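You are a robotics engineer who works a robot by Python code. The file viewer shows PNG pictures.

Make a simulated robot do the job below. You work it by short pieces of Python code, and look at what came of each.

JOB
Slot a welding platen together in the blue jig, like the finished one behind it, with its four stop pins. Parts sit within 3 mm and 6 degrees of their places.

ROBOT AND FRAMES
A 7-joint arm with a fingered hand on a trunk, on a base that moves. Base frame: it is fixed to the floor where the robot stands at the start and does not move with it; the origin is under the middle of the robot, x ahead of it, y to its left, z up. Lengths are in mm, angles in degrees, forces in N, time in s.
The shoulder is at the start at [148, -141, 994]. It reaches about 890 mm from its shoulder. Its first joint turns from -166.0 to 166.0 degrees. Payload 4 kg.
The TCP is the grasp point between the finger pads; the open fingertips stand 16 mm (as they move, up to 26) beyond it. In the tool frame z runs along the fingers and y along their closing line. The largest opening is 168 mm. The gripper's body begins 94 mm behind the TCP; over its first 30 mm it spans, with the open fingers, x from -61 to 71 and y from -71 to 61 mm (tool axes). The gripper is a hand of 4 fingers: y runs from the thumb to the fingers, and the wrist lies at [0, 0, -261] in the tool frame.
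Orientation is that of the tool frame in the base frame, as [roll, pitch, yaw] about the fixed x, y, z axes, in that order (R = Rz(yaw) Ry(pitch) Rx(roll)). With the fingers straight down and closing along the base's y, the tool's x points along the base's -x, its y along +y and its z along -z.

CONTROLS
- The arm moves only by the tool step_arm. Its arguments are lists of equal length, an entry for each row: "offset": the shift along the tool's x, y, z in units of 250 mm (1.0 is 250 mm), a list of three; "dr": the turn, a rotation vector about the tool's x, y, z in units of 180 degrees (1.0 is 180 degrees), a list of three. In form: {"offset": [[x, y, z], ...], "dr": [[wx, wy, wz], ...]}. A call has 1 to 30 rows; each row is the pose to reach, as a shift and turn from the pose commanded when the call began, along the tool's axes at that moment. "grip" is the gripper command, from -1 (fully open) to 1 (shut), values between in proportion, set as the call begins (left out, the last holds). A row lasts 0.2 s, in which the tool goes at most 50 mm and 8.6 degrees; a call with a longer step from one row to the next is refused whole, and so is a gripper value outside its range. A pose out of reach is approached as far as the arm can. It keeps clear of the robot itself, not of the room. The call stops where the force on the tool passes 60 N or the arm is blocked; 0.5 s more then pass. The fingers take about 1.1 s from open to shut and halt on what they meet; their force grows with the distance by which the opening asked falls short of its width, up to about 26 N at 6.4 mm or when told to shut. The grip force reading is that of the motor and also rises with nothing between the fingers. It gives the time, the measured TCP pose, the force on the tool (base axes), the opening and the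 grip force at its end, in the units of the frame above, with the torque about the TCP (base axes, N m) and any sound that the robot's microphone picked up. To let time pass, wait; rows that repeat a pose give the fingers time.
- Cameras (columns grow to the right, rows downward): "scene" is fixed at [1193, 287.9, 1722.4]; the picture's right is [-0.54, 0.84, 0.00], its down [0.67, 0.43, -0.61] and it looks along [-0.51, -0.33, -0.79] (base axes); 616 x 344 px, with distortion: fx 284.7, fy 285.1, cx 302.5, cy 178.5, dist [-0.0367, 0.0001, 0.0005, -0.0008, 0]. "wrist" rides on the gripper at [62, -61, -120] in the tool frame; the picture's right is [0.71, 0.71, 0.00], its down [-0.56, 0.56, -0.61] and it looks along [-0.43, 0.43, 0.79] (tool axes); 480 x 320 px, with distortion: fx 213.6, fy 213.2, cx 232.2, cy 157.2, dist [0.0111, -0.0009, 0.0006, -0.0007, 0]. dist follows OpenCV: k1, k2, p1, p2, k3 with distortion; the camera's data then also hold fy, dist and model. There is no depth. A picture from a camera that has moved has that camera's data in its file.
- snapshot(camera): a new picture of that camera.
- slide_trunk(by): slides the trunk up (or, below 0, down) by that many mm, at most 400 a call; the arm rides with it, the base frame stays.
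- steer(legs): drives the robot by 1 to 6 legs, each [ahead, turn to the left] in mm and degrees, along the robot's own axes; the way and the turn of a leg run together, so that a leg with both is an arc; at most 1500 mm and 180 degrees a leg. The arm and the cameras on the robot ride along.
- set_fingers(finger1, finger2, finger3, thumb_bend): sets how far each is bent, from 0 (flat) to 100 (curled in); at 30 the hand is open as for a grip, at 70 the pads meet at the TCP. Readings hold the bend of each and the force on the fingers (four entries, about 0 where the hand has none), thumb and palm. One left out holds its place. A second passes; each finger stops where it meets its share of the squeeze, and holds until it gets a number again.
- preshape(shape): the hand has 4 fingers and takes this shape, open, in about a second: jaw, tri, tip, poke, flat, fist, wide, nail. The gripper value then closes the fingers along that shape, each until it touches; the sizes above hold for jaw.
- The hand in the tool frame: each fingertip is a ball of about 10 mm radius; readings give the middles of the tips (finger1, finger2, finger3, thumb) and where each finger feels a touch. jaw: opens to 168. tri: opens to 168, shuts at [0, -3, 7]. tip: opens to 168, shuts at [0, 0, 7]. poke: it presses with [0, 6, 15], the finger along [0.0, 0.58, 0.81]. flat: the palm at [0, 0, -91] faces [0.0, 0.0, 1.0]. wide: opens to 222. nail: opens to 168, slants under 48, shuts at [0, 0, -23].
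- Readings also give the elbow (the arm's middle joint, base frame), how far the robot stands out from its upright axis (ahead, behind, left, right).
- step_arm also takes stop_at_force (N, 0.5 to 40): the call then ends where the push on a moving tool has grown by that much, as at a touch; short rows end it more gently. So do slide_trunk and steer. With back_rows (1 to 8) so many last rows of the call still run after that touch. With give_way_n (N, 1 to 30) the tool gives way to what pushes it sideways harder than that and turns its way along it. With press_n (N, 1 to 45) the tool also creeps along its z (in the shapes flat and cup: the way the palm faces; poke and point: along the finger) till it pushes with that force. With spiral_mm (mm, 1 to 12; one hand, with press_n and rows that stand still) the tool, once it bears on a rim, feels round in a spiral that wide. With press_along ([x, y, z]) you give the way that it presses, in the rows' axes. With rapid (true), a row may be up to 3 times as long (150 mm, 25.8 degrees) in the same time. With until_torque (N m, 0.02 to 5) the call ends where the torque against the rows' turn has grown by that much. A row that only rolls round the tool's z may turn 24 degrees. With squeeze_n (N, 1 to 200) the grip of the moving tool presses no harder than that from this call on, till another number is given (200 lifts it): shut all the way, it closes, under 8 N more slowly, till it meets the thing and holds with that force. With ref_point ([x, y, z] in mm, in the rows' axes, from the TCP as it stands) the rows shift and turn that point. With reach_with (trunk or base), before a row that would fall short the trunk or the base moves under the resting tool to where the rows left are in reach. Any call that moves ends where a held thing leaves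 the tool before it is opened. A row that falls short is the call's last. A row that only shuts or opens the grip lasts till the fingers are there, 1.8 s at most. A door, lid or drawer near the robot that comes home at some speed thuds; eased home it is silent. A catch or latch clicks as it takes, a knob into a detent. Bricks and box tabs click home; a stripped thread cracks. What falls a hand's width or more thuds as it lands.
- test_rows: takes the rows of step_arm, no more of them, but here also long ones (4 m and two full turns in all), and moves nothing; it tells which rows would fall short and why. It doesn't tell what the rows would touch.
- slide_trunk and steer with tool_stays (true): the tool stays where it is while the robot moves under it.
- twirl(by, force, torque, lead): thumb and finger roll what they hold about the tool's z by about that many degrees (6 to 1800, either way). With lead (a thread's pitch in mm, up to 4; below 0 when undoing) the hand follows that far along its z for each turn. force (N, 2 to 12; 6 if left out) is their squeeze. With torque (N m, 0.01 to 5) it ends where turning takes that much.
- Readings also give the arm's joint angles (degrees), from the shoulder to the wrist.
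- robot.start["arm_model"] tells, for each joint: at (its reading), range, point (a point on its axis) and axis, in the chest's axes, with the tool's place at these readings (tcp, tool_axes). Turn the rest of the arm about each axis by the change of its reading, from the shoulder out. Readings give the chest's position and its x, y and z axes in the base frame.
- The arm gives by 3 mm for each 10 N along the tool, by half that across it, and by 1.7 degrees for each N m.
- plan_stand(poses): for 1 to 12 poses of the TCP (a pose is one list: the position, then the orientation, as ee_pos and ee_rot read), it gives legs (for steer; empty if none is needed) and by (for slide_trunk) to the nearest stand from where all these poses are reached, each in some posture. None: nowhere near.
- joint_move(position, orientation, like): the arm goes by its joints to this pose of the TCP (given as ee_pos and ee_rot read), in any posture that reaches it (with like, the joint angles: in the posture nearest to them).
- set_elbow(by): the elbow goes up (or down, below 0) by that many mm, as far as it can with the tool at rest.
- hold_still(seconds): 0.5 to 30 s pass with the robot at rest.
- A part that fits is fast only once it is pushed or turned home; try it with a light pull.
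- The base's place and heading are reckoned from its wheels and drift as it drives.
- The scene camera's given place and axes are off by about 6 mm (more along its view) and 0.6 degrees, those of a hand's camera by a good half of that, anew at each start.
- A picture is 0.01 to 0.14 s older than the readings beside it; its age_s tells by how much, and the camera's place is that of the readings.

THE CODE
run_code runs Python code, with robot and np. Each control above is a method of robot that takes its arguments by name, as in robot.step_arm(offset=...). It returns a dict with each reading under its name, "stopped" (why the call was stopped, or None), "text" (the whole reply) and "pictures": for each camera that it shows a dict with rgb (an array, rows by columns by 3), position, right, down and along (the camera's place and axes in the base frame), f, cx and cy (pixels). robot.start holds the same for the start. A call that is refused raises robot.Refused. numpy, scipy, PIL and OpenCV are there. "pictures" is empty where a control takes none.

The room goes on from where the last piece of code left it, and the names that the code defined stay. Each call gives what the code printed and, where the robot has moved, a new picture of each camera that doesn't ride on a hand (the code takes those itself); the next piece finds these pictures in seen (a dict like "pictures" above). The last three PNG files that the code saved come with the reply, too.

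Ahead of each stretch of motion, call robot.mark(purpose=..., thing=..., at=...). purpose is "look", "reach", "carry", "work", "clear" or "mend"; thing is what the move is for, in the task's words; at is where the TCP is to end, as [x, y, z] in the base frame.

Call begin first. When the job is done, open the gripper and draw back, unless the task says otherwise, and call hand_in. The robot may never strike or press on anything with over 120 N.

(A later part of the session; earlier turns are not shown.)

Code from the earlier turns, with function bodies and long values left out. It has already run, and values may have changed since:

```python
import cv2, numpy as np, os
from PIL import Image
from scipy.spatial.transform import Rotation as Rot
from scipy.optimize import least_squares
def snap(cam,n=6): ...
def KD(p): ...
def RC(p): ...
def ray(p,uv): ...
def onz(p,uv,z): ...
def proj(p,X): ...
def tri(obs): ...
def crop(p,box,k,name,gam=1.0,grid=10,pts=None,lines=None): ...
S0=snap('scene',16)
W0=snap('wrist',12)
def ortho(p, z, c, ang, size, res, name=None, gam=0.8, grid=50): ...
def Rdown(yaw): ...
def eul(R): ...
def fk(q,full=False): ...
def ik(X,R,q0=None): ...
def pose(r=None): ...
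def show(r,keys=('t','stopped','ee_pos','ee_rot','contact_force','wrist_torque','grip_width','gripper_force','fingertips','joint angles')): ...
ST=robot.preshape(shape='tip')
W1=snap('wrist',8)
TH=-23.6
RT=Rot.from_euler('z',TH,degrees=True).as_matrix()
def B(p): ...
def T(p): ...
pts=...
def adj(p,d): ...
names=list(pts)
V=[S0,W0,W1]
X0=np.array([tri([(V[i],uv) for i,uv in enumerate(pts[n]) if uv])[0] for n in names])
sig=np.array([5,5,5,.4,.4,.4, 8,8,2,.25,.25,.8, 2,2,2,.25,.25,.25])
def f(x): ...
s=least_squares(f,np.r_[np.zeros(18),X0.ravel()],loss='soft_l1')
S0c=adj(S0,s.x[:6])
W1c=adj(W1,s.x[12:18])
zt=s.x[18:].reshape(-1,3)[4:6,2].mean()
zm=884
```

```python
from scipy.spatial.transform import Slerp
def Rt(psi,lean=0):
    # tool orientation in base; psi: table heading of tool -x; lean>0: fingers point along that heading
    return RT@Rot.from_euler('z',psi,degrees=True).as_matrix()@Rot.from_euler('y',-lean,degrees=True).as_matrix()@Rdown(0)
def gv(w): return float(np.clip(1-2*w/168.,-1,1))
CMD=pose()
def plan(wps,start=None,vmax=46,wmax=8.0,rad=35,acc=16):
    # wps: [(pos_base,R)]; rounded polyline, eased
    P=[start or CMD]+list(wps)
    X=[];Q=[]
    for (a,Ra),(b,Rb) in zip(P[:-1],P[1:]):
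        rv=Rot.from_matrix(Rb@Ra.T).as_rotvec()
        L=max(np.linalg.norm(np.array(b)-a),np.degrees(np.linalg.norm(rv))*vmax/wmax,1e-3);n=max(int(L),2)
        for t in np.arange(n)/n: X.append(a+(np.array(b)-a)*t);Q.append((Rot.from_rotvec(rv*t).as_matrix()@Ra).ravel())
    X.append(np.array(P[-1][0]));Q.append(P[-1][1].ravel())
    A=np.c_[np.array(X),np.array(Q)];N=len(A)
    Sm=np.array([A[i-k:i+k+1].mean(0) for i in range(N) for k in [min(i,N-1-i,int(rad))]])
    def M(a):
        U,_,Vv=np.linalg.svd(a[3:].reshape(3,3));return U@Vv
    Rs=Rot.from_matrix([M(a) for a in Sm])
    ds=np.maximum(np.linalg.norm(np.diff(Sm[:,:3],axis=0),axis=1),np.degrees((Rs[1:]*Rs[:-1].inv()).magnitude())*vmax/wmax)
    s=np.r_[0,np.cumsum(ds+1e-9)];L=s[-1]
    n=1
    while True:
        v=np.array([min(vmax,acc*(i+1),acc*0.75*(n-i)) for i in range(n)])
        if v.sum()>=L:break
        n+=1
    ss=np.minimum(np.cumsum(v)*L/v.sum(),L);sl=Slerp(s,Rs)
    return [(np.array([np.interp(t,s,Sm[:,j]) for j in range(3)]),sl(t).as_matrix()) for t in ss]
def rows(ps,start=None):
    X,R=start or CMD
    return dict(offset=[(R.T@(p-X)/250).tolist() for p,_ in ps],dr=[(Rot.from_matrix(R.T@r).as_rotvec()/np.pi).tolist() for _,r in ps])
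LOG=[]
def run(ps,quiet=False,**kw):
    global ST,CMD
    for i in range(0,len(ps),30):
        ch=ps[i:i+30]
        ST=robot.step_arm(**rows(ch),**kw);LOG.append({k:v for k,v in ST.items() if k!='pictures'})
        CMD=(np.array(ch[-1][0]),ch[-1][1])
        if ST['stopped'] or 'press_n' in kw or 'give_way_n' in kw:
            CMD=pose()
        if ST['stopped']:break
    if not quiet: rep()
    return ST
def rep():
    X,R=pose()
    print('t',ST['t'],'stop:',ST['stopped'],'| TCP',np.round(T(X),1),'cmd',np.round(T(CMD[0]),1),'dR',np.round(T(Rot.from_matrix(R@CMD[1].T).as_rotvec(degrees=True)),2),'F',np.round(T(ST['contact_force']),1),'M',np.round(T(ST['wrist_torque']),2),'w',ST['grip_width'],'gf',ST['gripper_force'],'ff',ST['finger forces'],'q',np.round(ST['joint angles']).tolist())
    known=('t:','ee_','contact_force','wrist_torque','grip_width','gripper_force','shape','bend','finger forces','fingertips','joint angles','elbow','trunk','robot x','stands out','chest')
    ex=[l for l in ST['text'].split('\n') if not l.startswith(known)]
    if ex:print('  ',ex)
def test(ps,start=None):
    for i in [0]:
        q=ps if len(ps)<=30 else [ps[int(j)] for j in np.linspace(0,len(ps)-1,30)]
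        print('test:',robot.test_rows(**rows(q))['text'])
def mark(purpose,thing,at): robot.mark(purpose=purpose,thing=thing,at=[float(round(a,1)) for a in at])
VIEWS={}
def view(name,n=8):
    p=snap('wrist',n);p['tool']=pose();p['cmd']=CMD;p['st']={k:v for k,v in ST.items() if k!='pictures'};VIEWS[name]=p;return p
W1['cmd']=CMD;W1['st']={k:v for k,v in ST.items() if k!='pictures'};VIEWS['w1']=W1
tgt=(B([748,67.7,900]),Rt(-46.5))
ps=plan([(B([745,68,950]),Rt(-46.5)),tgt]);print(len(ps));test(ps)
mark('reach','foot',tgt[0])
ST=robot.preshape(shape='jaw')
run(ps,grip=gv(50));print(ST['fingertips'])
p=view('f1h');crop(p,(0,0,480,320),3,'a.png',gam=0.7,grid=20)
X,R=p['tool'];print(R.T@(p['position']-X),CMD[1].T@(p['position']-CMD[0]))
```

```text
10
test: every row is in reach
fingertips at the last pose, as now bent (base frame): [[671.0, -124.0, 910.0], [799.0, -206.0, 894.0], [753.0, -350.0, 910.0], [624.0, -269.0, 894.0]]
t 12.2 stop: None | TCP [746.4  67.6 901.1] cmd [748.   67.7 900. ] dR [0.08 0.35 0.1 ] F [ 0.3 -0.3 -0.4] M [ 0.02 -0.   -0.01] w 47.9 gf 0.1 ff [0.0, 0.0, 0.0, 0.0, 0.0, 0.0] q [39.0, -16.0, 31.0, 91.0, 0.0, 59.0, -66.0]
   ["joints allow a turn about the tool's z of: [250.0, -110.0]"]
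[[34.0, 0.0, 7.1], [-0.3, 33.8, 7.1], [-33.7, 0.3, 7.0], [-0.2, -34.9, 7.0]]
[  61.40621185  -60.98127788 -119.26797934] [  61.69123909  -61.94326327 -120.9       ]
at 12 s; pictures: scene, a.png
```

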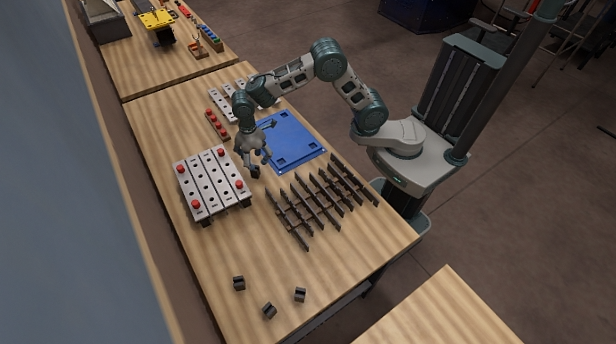

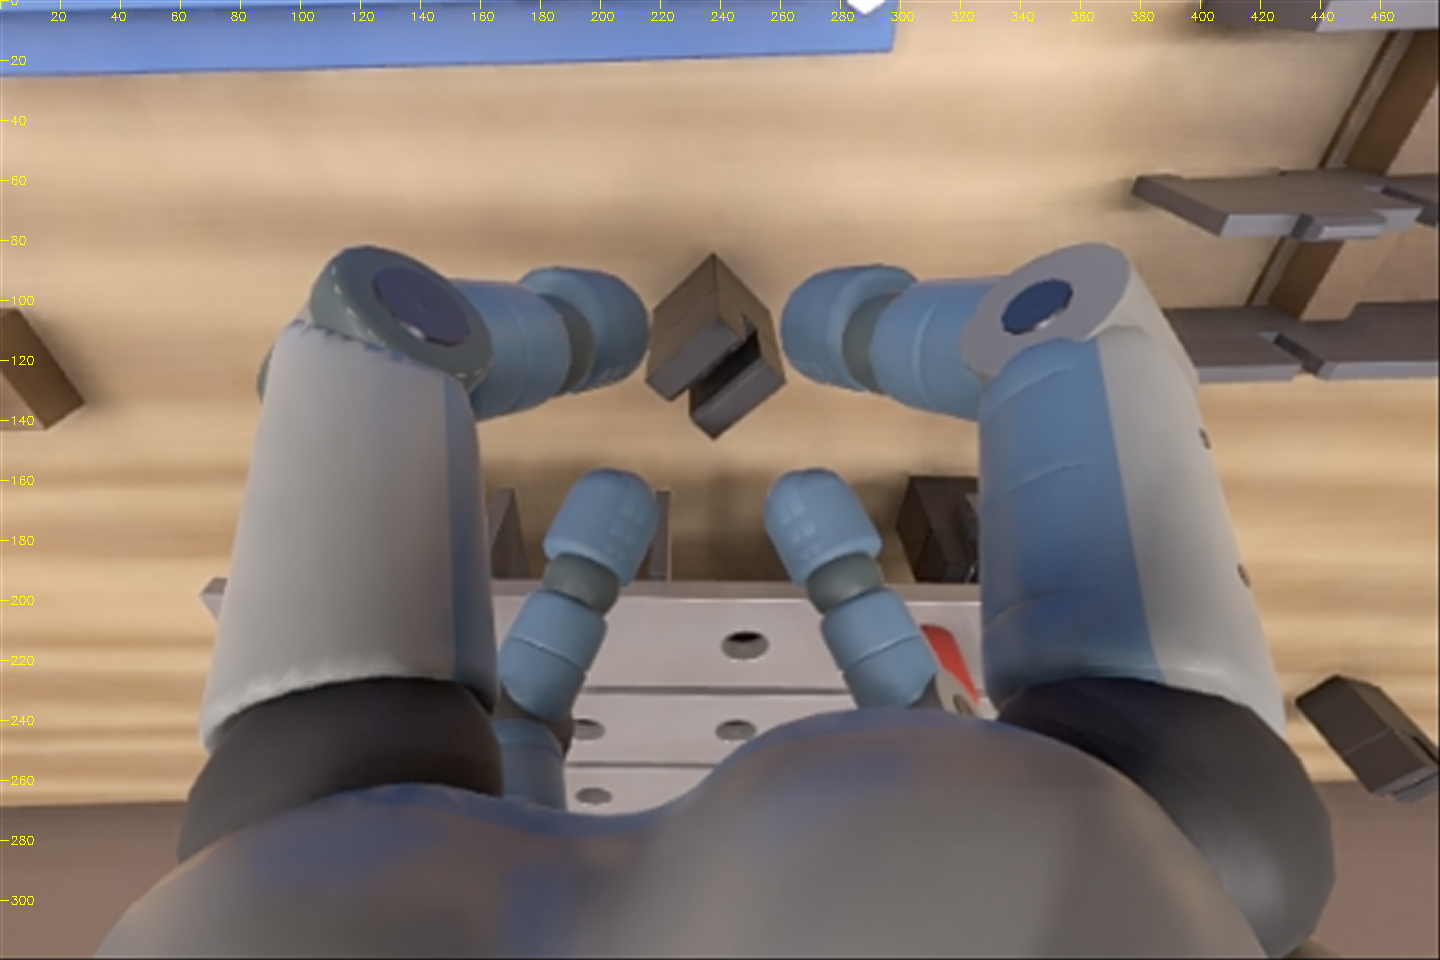

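```python
src=r'''
from scipy.ndimage import map_coordinates, gaussian_filter
from scipy.spatial import cKDTree
PV={};PR={};OBJ={};OBS={};SEE={}
def setp(n,val,sig,mean=None):
    PV[n]=np.array(val,float);PR[n]=(np.array(val if mean is None else mean,float),np.array(sig,float)*np.ones(len(val)))
HE_P=np.array([62.0,-61.3,-120.5]);HE_R=RC({'right':[.7071,.7071,0],'down':[-.5581,.5581,-.614],'along':[-.4342,.4342,.7893]})
def rv(d): return Rot.from_rotvec(np.radians(d)).as_matrix()
def toolT(v):
    X,R=VIEWS[v]['nom'];d=PV['v_'+v];return X+d[:3],rv(d[3:])@R
def cam(v):
    p=VIEWS[v];q={k:p[k] for k in ('f','fy','cx','cy','dist','rgb')}
    if 'nom' in p:
        X,R=toolT(v);h=PV['he'];q['position']=X+R@(HE_P+h[:3]);M=HE_R@rv(h[3:]).T@R.T
    else:
        d=PV[p.get('par','scene')];q['position']=T(p['position'])+d[:3];M=RC(p)@RT@rv(d[3:]).T
    q['right'],q['down'],q['along']=M;q['M']=M;return q
def RC(p):
    if 'M' in p:return p['M']
    M=np.array([p['right'],p['down'],p['along']],float); U,_,V=np.linalg.svd(M); return U@V
def addview(v,sp=0.7,sr=0.1):
    p=VIEWS[v];X,R=p['tool'];Rc=RC(p).T@HE_R;Xc=p['position']-Rc@HE_P
    Rm=Rot.from_matrix([R,Rc]).mean().as_matrix()
    p['nom']=(T((X+Xc)/2),RT.T@Rm);setp('v_'+v,np.zeros(6),[sp]*3+[sr]*3)
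def camdeps(v): return ['he','v_'+v] if 'nom' in VIEWS[v] else [VIEWS[v].get('par','scene')]
def rect(cx,cy,a,b): return np.array([[cx-a/2,cy-b/2],[cx+a/2,cy-b/2],[cx+a/2,cy+b/2],[cx-a/2,cy+b/2]])
def circ(cx,cy,d,n=20): t=np.arange(n)*2*np.pi/n;return np.c_[cx+d/2*1.008*np.cos(t),cy+d/2*1.008*np.sin(t)]
# a shape gives prisms: (loops, axes(a,b,c), lo, hi)
def sh_foot(d):
    w,h,sw,sd=d
    return [([np.array([[-w/2,0],[w/2,0],[w/2,h],[sw/2,h],[sw/2,h-sd],[-sw/2,h-sd],[-sw/2,h],[-w/2,h]])],(1,2,0),-w/2,w/2)]
def sh_jig(d):
    pu,pv,pw,dep,tu,tv,bu,bv,hb=d   # origin: centre of the top face
    return [([rect(0,0,tu,tv)]+[rect(a*pu/2,b*pv/2,pw,pw) for a in(-1,1) for b in(-1,1)],(0,1,2),-dep,0),([rect(0,0,bu,bv)],(0,1,2),-dep-hb,-dep)]
SH={'foot':sh_foot,'jig':sh_jig}
def addobj(n,kind,pose6,sig=(5,5,3,.02,.02,3),parent=None):
    OBJ[n]={'kind':kind,'parent':parent};setp('o_'+n,pose6,sig)
def opose(n):
    x=PV['o_'+n];R=Rot.from_euler('xyz',x[3:],degrees=True).as_matrix();X=x[:3];pa=OBJ[n]['parent']
    if pa:
        Xp,Rp=toolT(pa[5:]) if pa.startswith('view:') else opose(pa);return Xp+Rp@X,Rp@R
    return X,R
def odeps(n):
    pa=OBJ[n]['parent'];r=['o_'+n]
    if pa: r+=['v_'+pa[5:]] if pa.startswith('view:') else odeps(pa)
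    return r
def prisms(n): k=OBJ[n]['kind'];return SH[k](PV['d_'+k])
def ledges(n):
    E=[]
    for loops,ax,lo,hi in prisms(n):
        for L in loops:
            a=np.zeros((len(L),3));a[:,ax[0]]=L[:,0];a[:,ax[1]]=L[:,1];b=a.copy();a[:,ax[2]]=lo;b[:,ax[2]]=hi
            E+=[np.stack([a,np.roll(a,-1,0)],1),np.stack([b,np.roll(b,-1,0)],1)]
            if len(L)!=20:E.append(np.stack([a,b],1))
    return np.concatenate(E)
def wedges(n): X,R=opose(n);return ledges(n)@R.T+X
def hidden(Pw,C,n):
    X,R=opose(n);p=(Pw-X)@R;c=(C-X)@R;d=c-p;out=np.zeros(len(p),bool)
    for loops,ax,lo,hi in prisms(n):
        mn=np.zeros(3);mx=np.zeros(3);mn[list(ax[:2])]=loops[0].min(0);mx[list(ax[:2])]=loops[0].max(0);mn[ax[2]]=lo;mx[ax[2]]=hi
        dd=np.where(np.abs(d)<1e-9,1e-9,d);t0=(mn+.15-p)/dd;t1=(mx-.15-p)/dd
        a=np.maximum(np.minimum(t0,t1).max(1),0);b=np.minimum(np.maximum(t0,t1).min(1),1);I=np.where(b>a)[0]
        if not len(I):continue
        o=loops[0].min(0)-1;sz=((loops[0].max(0)+1-o)*5).astype(int)+2;m=np.zeros((sz[1],sz[0]),np.uint8)
        for j,L in enumerate(loops):cv2.fillPoly(m,[np.round((L-o)*5).astype(np.int32)],1 if j==0 else 0)
        m=cv2.erode(m,np.ones((3,3),np.uint8))
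        t=a[I,None]+(b-a)[I,None]*np.linspace(0,1,60);q=p[I,None]+t[...,None]*d[I,None]
        out[I]|=m[np.round((q[...,ax[1]]-o[1])*5).astype(int),np.round((q[...,ax[0]]-o[0])*5).astype(int)].any(1)
    return out
def capsules(v):
    X,R=toolT(v);out=[]
    for tip in np.array(VIEWS[v]['st']['fingertips']):
        i=len(out)//2;e=np.array([[1,0,0],[0,1,0],[-1,0,0],[0,-1,0.]][i]);r=tip@e
        base=e*FB[0]+[0,0,FB[1]];dv=np.array([r-FB[0],tip[2]-FB[1]]);D=np.linalg.norm(dv);a=(FB[2]**2-FB[3]**2+D*D)/(2*D);h=np.sqrt(max(FB[2]**2-a*a,0));k=dv/D*a+np.array([dv[1],-dv[0]])/D*h
        kn=base+e*k[0]+[0,0,k[1]]
        out+=[(X+R@tip,X+R@kn,12.),(X+R@kn,X+R@base,15.)]
    return out
FB=[42,-100,60,56]
def handhid(Pw,v,c):
    out=np.zeros(len(Pw),bool)
    if 'nom' not in VIEWS[v]:return out
    C=c['position'];d=Pw-C;L=np.linalg.norm(d,axis=1);d=d/L[:,None]
    for a,b,r in capsules(v):
        for s in np.linspace(0,1,16):
            q=a+(b-a)*s-C;t=np.clip(d@q,0,L);out|=np.linalg.norm(q-d*t[:,None],axis=1)<r
    q=proj(c,Pw);out|=q[:,1]>np.interp(q[:,0],[0,60,110,140,200,235,255,290,330,380,480],[320,290,262,257,268,258,238,232,237,255,320])
    return out
def samples(v,n,step=2.0):
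    c=cam(v);E=wedges(n);ze=(E-c['position'])@c['M'][2];ok=(ze>15).all(1)
    a=proj(c,E[:,0]);b=proj(c,E[:,1]);L=np.minimum(np.linalg.norm(b-a,axis=1),700);L3=np.linalg.norm(E[:,1]-E[:,0],axis=1);ei=[];tt=[]
    for i in np.where(ok)[0]:
        m=int((L[i]-2)/step)
        if m<1:
            if L3[i]<4.5 and OBJ[n]['kind'] in('slat','pin'):ei.append(i);tt.append(.5)
            continue
        ei+=[i]*m;tt+=list((1+(L[i]-2)*(np.arange(m)+.5)/m)/L[i])
    ei=np.array(ei,int);tt=np.array(tt);Pw=E[ei,0]+(E[ei,1]-E[ei,0])*tt[:,None]
    q=proj(c,Pw);tg=proj(c,Pw+(E[ei,1]-E[ei,0])*1e-3)-q;tg/=np.linalg.norm(tg,axis=1)[:,None]+1e-12
    H,W=c['rgb'].shape[:2];k=(q[:,0]>3)&(q[:,0]<W-4)&(q[:,1]>3)&(q[:,1]<H-4)
    cc=(Pw-c['position'])@c['M'].T;k&=np.hypot(cc[:,0],cc[:,1])<1.6*cc[:,2]
    ei,tt,Pw,q,tg=ei[k],tt[k],Pw[k],q[k],tg[k]
    k=~handhid(Pw,v,c)
    for o in set(SEE[v])|set(VIEWS[v].get('occ',[])):k&=~hidden(Pw,c['position'],o)
    if 'mask' in VIEWS[v]:k&=VIEWS[v]['mask'][np.round(q[:,1]).astype(int),np.round(q[:,0]).astype(int)]==0
    return ei[k],tt[k],q[k],tg[k]
def measure(v,n,win=3.0):
    ei,tt,q,tg=samples(v,n);p=VIEWS[v]
    if len(q)==0:OBS.pop((v,n),None);return
    nr=np.c_[-tg[:,1],tg[:,0]];k=np.ones(len(q),bool)
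    for i,j in cKDTree(q).query_pairs(2.6):
        if ei[i]!=ei[j] and abs(tg[i]@tg[j])>.97 and .3<abs((q[i]-q[j])@nr[i])<2.3:k[i]=k[j]=False
    if 'lin' not in p:p['lin']=[(np.clip(p['rgb'][...,c],1,255)/255)**GAM for c in range(3)]
    s=np.arange(-win-1,win+1.01,.25);pr=0
    for o in(-.8,0,.8):
        Z=q[:,None]+nr[:,None]*s[None,:,None]+tg[:,None]*o
        pr=pr+np.stack([map_coordinates(p['lin'][c],[Z[...,1],Z[...,0]],order=3,mode='nearest') for c in range(3)],-1)/3
    g=np.linalg.norm(pr[:,4:]-pr[:,:-4],axis=2);s=s[2:-2]
    g8=np.linalg.norm(np.abs(pr[:,4:])**(1/GAM)-np.abs(pr[:,:-4])**(1/GAM),axis=2)*255/1.732
    pk=(g[:,1:-1]>=g[:,:-2])&(g[:,1:-1]>g[:,2:]);sc=np.where(pk,np.minimum(g8[:,1:-1],25)*np.exp(-.5*(s[1:-1]/(win*.6))**2),0)
    j=sc.argmax(1)+1;I=np.arange(len(q));k&=(sc.max(1)>0)&(g8[I,j]>2.5)
    den=g[I,j-1]-2*g[I,j]+g[I,j+1];off=s[j]+.125*(g[I,j-1]-g[I,j+1])/np.where(np.abs(den)<1e-12,-1,den)
    w=np.clip(g8[I,j]/14,0,1)
    OBS[(v,n)]=dict(ei=ei[k],t=tt[k],m=(q+nr*off[:,None])[k],n=nr[k],w=w[k])
GAM=1.0
def resid(v,n):
    o=OBS[(v,n)];E=wedges(n);Pw=E[o['ei'],0]+(E[o['ei'],1]-E[o['ei'],0])*o['t'][:,None]
    return ((proj(cam(v),Pw)-o['m'])*o['n']).sum(1)
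EXTRA={}
COV={}
def solve(pairs,free=None,iters=3,sc=0.5,extra=()):
    pairs=[p for p in pairs if p in OBS and len(OBS[p]['t'])]
    blocks=[(list(dict.fromkeys(camdeps(v)+odeps(n)+['d_'+OBJ[n]['kind']])),(lambda v=v,n=n:resid(v,n)),OBS[(v,n)]) for v,n in pairs]+[(EXTRA[e][0],EXTRA[e][1],None) for e in extra]
    names=list(dict.fromkeys(x for b in blocks for x in b[0] if free is None or x in free))
    idx={};k=0
    for x in names:idx[x]=np.arange(k,k+len(PV[x]));k+=len(PV[x])
    for it in range(iters):
        A=np.zeros((k,k));g=np.zeros(k)
        for x in names:A[idx[x],idx[x]]+=1/PR[x][1]**2;g[idx[x]]+=(PV[x]-PR[x][0])/PR[x][1]**2
        for deps,f,o in blocks:
            r=f();J=[];I=[]
            for x in deps:
                if x in idx:
                    for j in range(len(PV[x])):
                        PV[x][j]+=1e-3;J.append((f()-r)/1e-3);PV[x][j]-=1e-3;I.append(idx[x][j])
            if not J:continue
            J=np.array(J).T
            if o is None:w=np.ones(len(r))
            else:
                cnt=np.bincount(o['ei'])[o['ei']];w=o['w']/(1+(r/sc)**2)/(0.3**2+0.12**2*cnt)
            A[np.ix_(I,I)]+=J.T@(J*w[:,None]);g[I]+=J.T@(w*r)
        d=np.linalg.solve(A,-g)
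        for x in names:PV[x]+=d[idx[x]]
    Cv=np.linalg.inv(A)
    for x in names:COV[x]=np.sqrt(np.diag(Cv)[idx[x]])
def fit(pairs,free=None,wins=(5,3,2,1.5),extra=(),quiet=False):
    for w in wins:
        for v,n in pairs:measure(v,n,w)
        solve(pairs,free,iters=3,sc=max(.4,w/4),extra=extra)
    if not quiet:print(' '.join('%s/%s:%d,%.2f'%(v,n,len(OBS[(v,n)]['t']),np.median(np.abs(resid(v,n)))) for v,n in pairs if (v,n) in OBS and len(OBS[(v,n)]['t'])))
def pp(*ns):
    for n in ns:print(n,np.round(PV[n],2).tolist(),'+-',np.round(COV.get(n,0),2).tolist())
def overlay(v,box,k,name,objs=None,gam=.7,hand=False):
    c=cam(v);b=crop(c,box,k,None,gam=gam,grid=10 if k>4 else 20)
    for n in objs or SEE[v]:
        ei,tt,q,tg=samples(v,n,step=1.5)
        for z in q:cv2.circle(b,tuple(((z-box[:2])*k*16).astype(int).tolist()),20,(0,255,0),-1,cv2.LINE_AA,4)
    if hand:
        for a,e,r in capsules(v):
            for x in(a,e):
                z=proj(c,x)[0];cv2.circle(b,tuple(((z-box[:2])*k).astype(int).tolist()),int(k*c['f']*r/((x-c['position'])@c['M'][2])),(255,0,0),1)
    if name:Image.fromarray(b).save(name)
    return b
'''
open('lib.py','w').write(src);exec(src)
setp('he',np.zeros(6),[3,3,3,.35,.35,.35]);setp('scene',np.r_[T(s.x[:3]),T(s.x[3:6])],[5,5,5,.6,.6,.6],mean=np.zeros(6))
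VIEWS['s0']=S0;addview('w1');addview('f1h')
setp('d_foot',[28,52,8.5,14],[2,3,2,4]);setp('d_jig',[158,238,30.5,12,205,285,243,335,3],[3,3,2,3,20,20,10,10,2])
addobj('jig','jig',[550,-50,828.7,0,0,0]);addobj('F1','foot',[748,67.7,812,0,0,-46.5])
addobj('F2','foot',[991.5,421.5,812,0,0,-22]);addobj('F3','foot',[856.3,552,812,0,0,-44]);addobj('F4','foot',[955,541,812,0,0,13.6])
SEE['s0']=['jig','F1','F2','F3','F4'];SEE['w1']=['jig','F1','F2','F3','F4'];SEE['f1h']=['jig','F1']
overlay('f1h',(0,0,480,320),3,'a.png',hand=True);overlay('w1',(50,0,330,260),5,'b.png');overlay('s0',(220,100,340,190),10,'c.png')
```

```text
at 12 s; pictures: a.png, b.png, c.png
```

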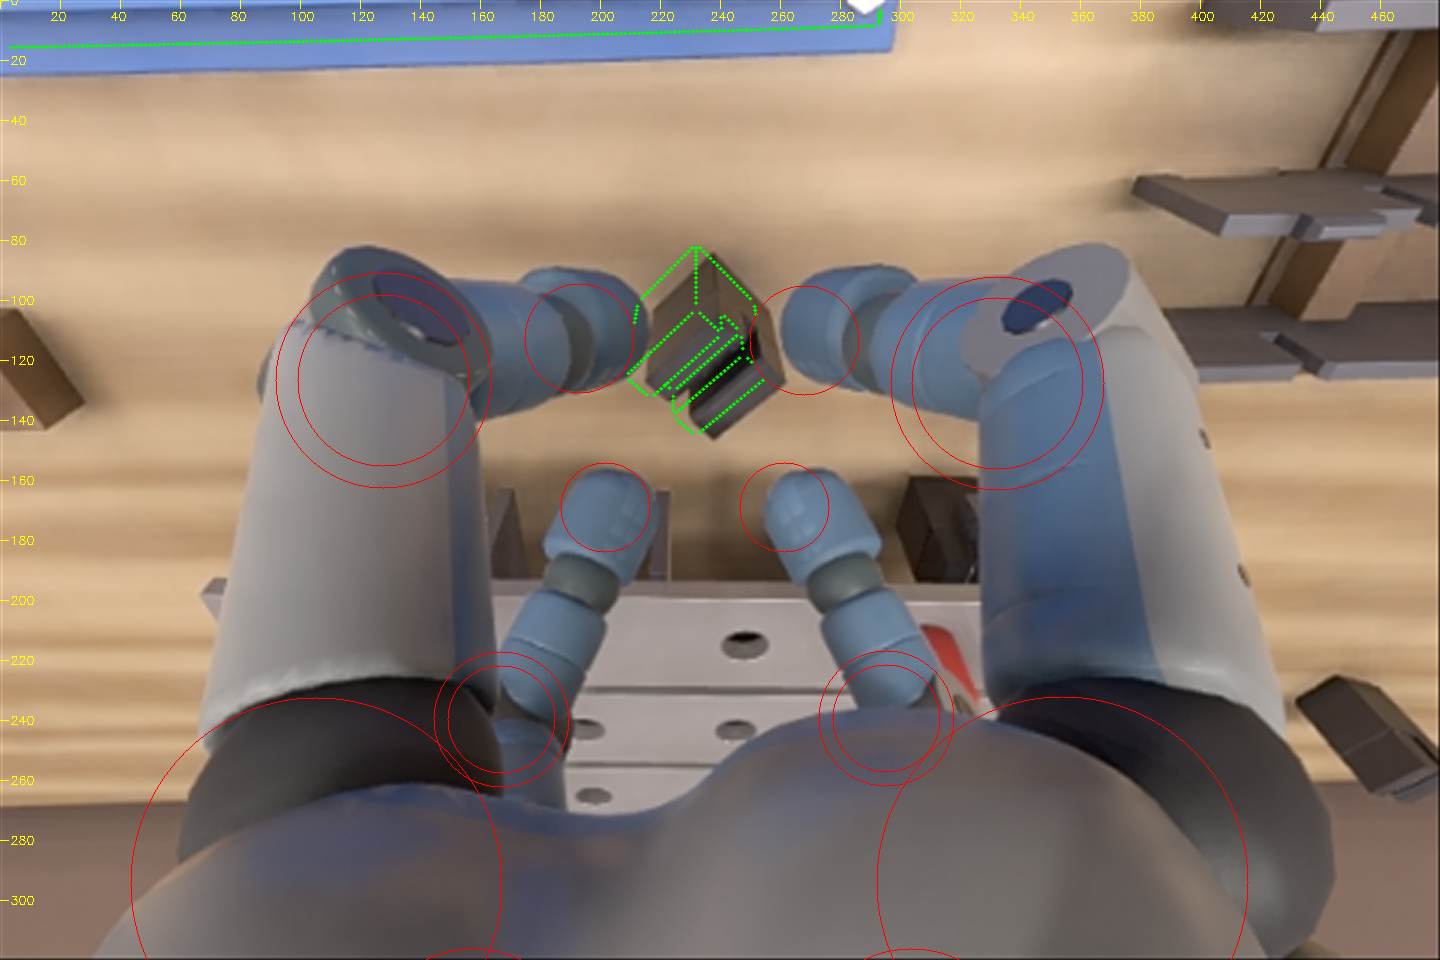

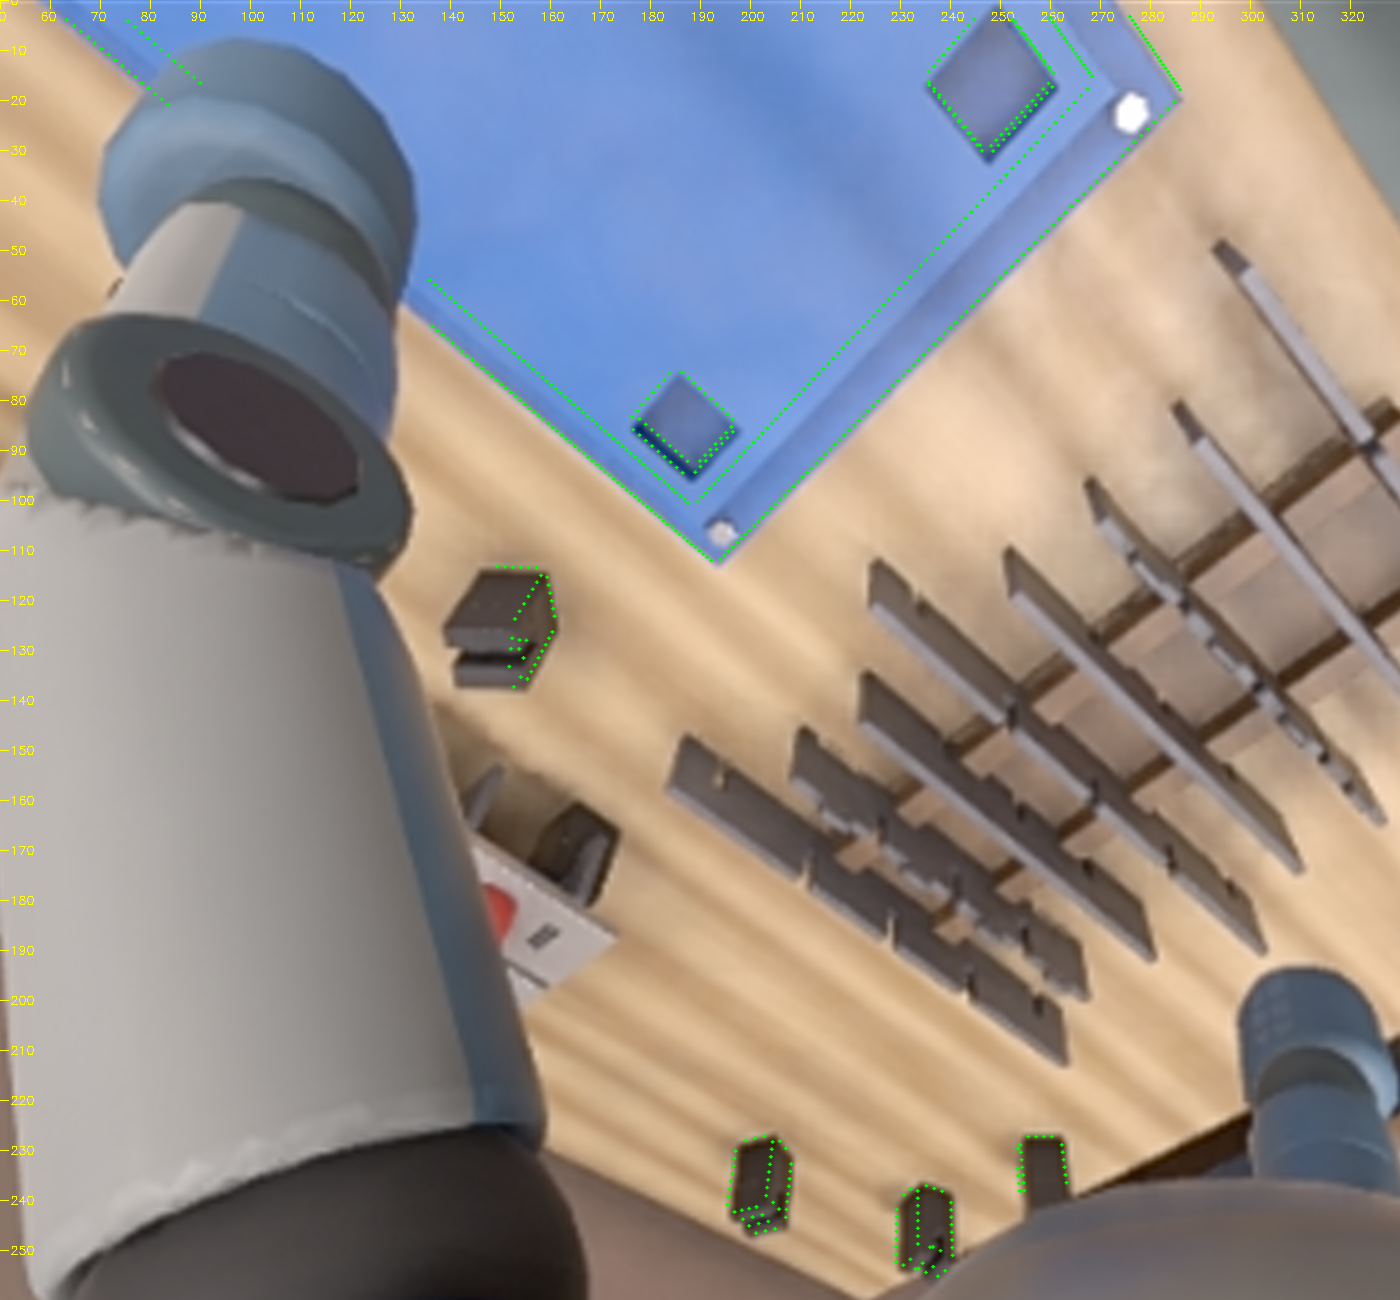

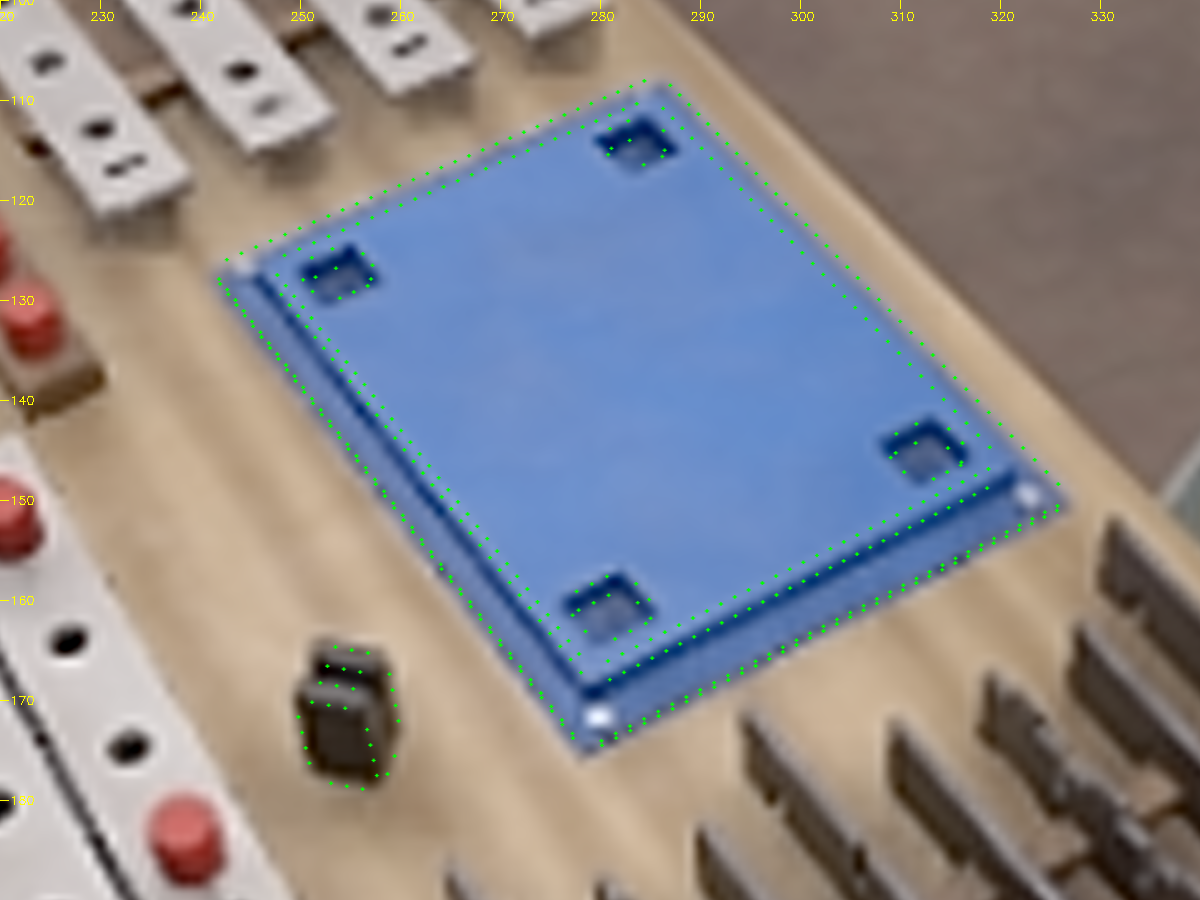

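```python
crop(VIEWS['f1h'],(175,75,305,200),10,'a.png',gam=0.6)
crop(VIEWS['f1h'],(370,0,480,135),10,'b.png',gam=0.6)
```

```text
at 12 s; pictures: a.png, b.png
```

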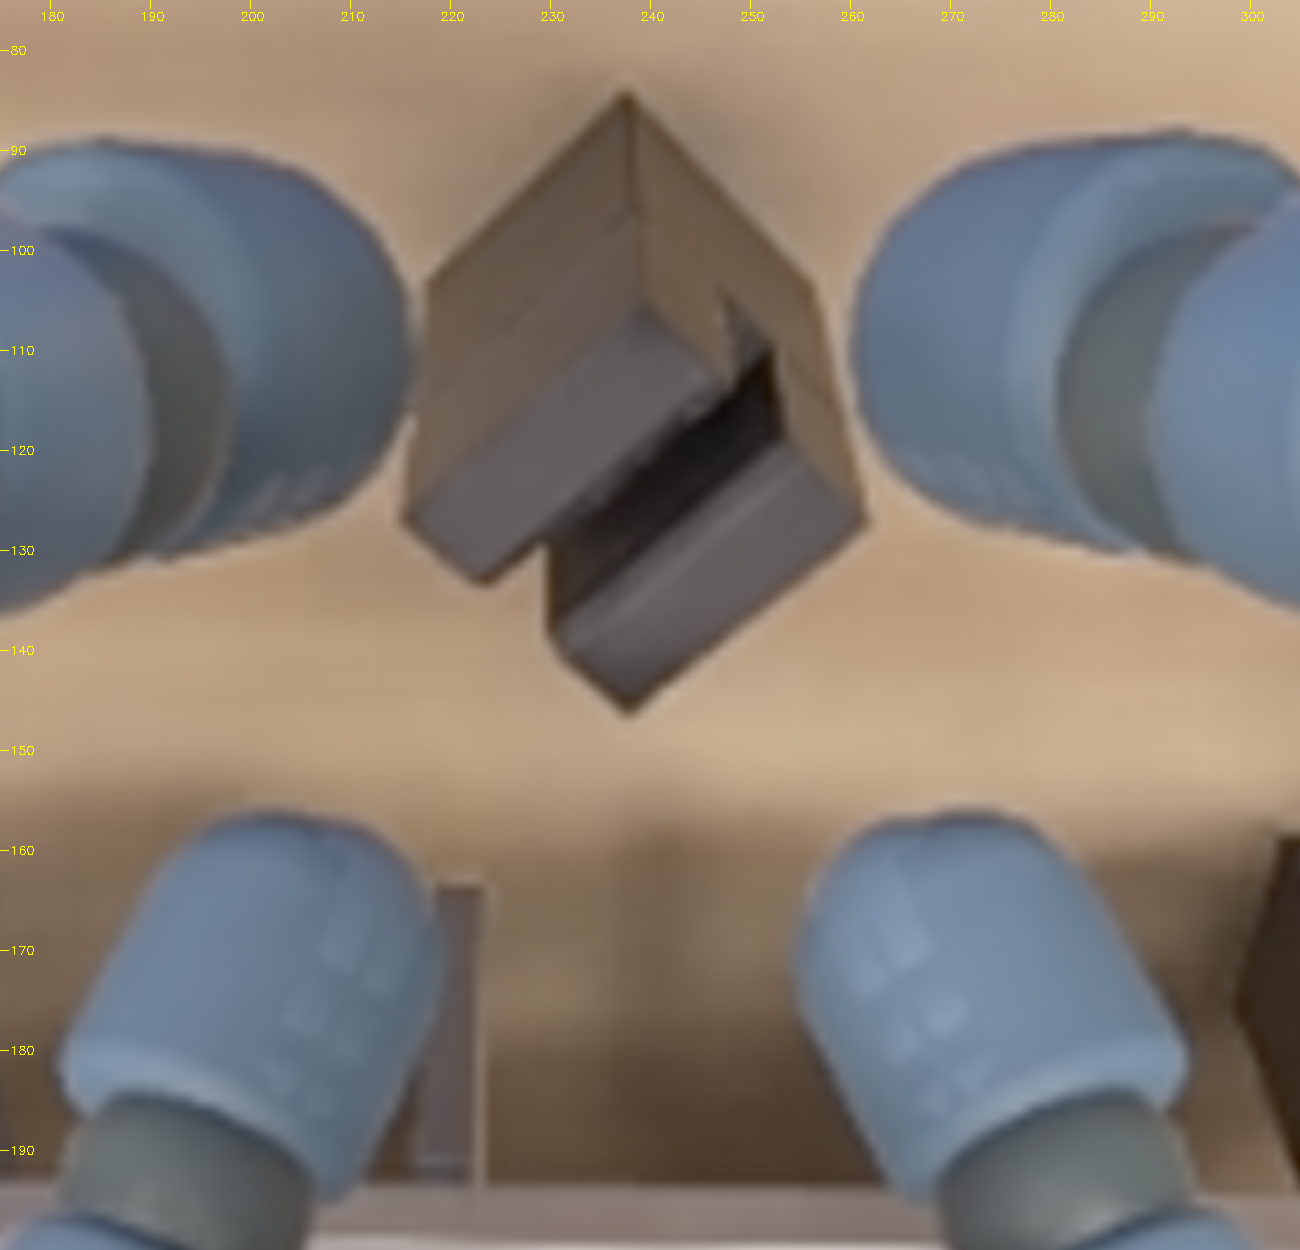

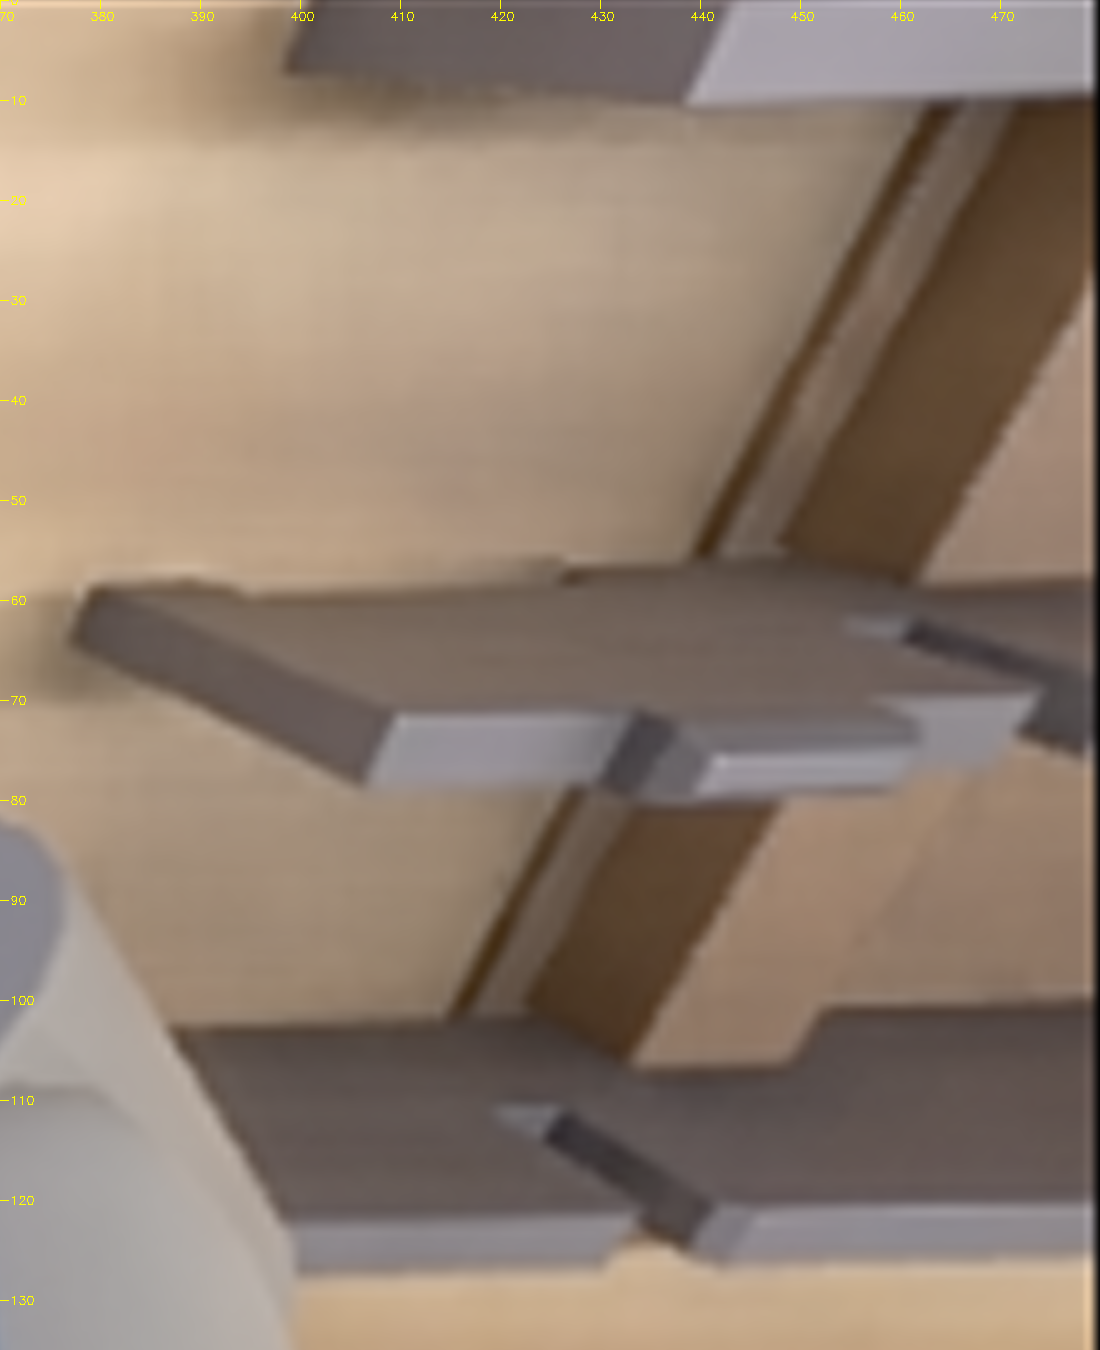

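```python
def sh_foot(d):
    w,h,sw,sd,c,ch=d
    return [([np.array([[-w/2,0],[w/2,0],[w/2,h],[sw/2+c,h],[sw/2,h-ch],[sw/2,h-sd],[-sw/2,h-sd],[-sw/2,h-ch],[-sw/2-c,h],[-w/2,h]])],(1,2,0),-w/2,w/2)]
SH['foot']=sh_foot;setp('d_foot',[28,52,7.5,18,2,2.5],[2,3,2,4,1,1])
sil={0:[(260.2,110),(263.5,97.5),(269.5,91.8),(262.5,119),(268,125.3)],3:[(216.2,111),(213,99.3),(206.5,92.8),(213.5,121),(208.5,126)],
     1:[(254.7,171),(257.5,162),(263,157),(272,156.2)],2:[(219.3,170),(216.5,162),(211,157.3),(202.5,156.1)]}
setp('tipr',[10],[.5]);setp('tipd',np.zeros(8),[.3,.3,.3,.3,.5,.5,.5,.5])
def ftip():
    c=cam('f1h');X,R=toolT('f1h');r=[]
    for i,L in sil.items():
        e=np.array([[1,0,0],[0,1,0],[-1,0,0],[0,-1,0.]][i]);q=X+R@(e*(34+PV['tipd'][i])+[0,0,7+PV['tipd'][4+i]])-c['position'];d=ray(c,L)
        r+=list((np.linalg.norm(q-d*(d@q)[:,None],axis=1)-PV['tipr'][0])/.5)
    return np.array(r)
EXTRA['tips']=(['he','tipr','tipd'],ftip)
solve([],extra=['tips']);pp('he','tipr','tipd');print(np.round(ftip()*.5,1))
PV['d_jig'][4:8]=[218,297,243,337]
ALL=[(v,n) for v in SEE for n in SEE[v]]
fit([('f1h','F1')],free=['o_F1','d_foot'],wins=(5,4,3,2,1.5));pp('o_F1','d_foot')
fit([('w1','jig'),('s0','jig')],free=['o_jig','scene','v_w1','d_jig'],wins=(4,3,2,1.5));pp('o_jig','d_jig')
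overlay('f1h',(190,0,310,160),8,'a.png');overlay('w1',(50,0,330,260),5,'b.png');overlay('s0',(220,100,340,190),10,'c.png')
```

```text
he [-7.23, 1.9, 7.26, 0.15, 0.09, 0.14] +- [0.89, 0.92, 1.6, 0.33, 0.33, 0.25]
tipr [10.85] +- [0.18]
tipd [0.15, 0.1, 0.14, -0.11, 0.39, -0.32, -0.32, 0.05] +- [0.27, 0.27, 0.27, 0.27, 0.46, 0.44, 0.44, 0.46]
[-0.3  0.4  0.8 -0.2  0.2 -0.1  0.1  0.5  0.2  0.3  0.1 -0.2 -0.  -0.4
  0.  -0.2 -0.2 -0.3]
f1h/F1:126,0.13
o_F1 [753.53, 68.87, 811.81, -0.0, -0.0, -47.82] +- [1.21, 0.08, 2.77, 0.02, 0.02, 0.31]
d_foot [27.6, 48.48, 6.92, 19.09, 1.23, 1.73] +- [0.42, 0.81, 0.36, 0.67, 0.24, 0.47]
w1/jig:271,0.07 s0/jig:121,0.07
o_jig [548.94, -50.65, 832.9, -0.0, -0.0, 0.05] +- [1.02, 1.27, 2.27, 0.02, 0.02, 0.13]
d_jig [161.43, 238.14, 25.44, 11.3, 220.9, 298.52, 246.74, 335.98, 1.07] +- [1.17, 1.75, 1.08, 1.18, 1.32, 2.08, 1.31, 1.95, 1.03]
at 12 s; pictures: a.png, b.png, c.png
```

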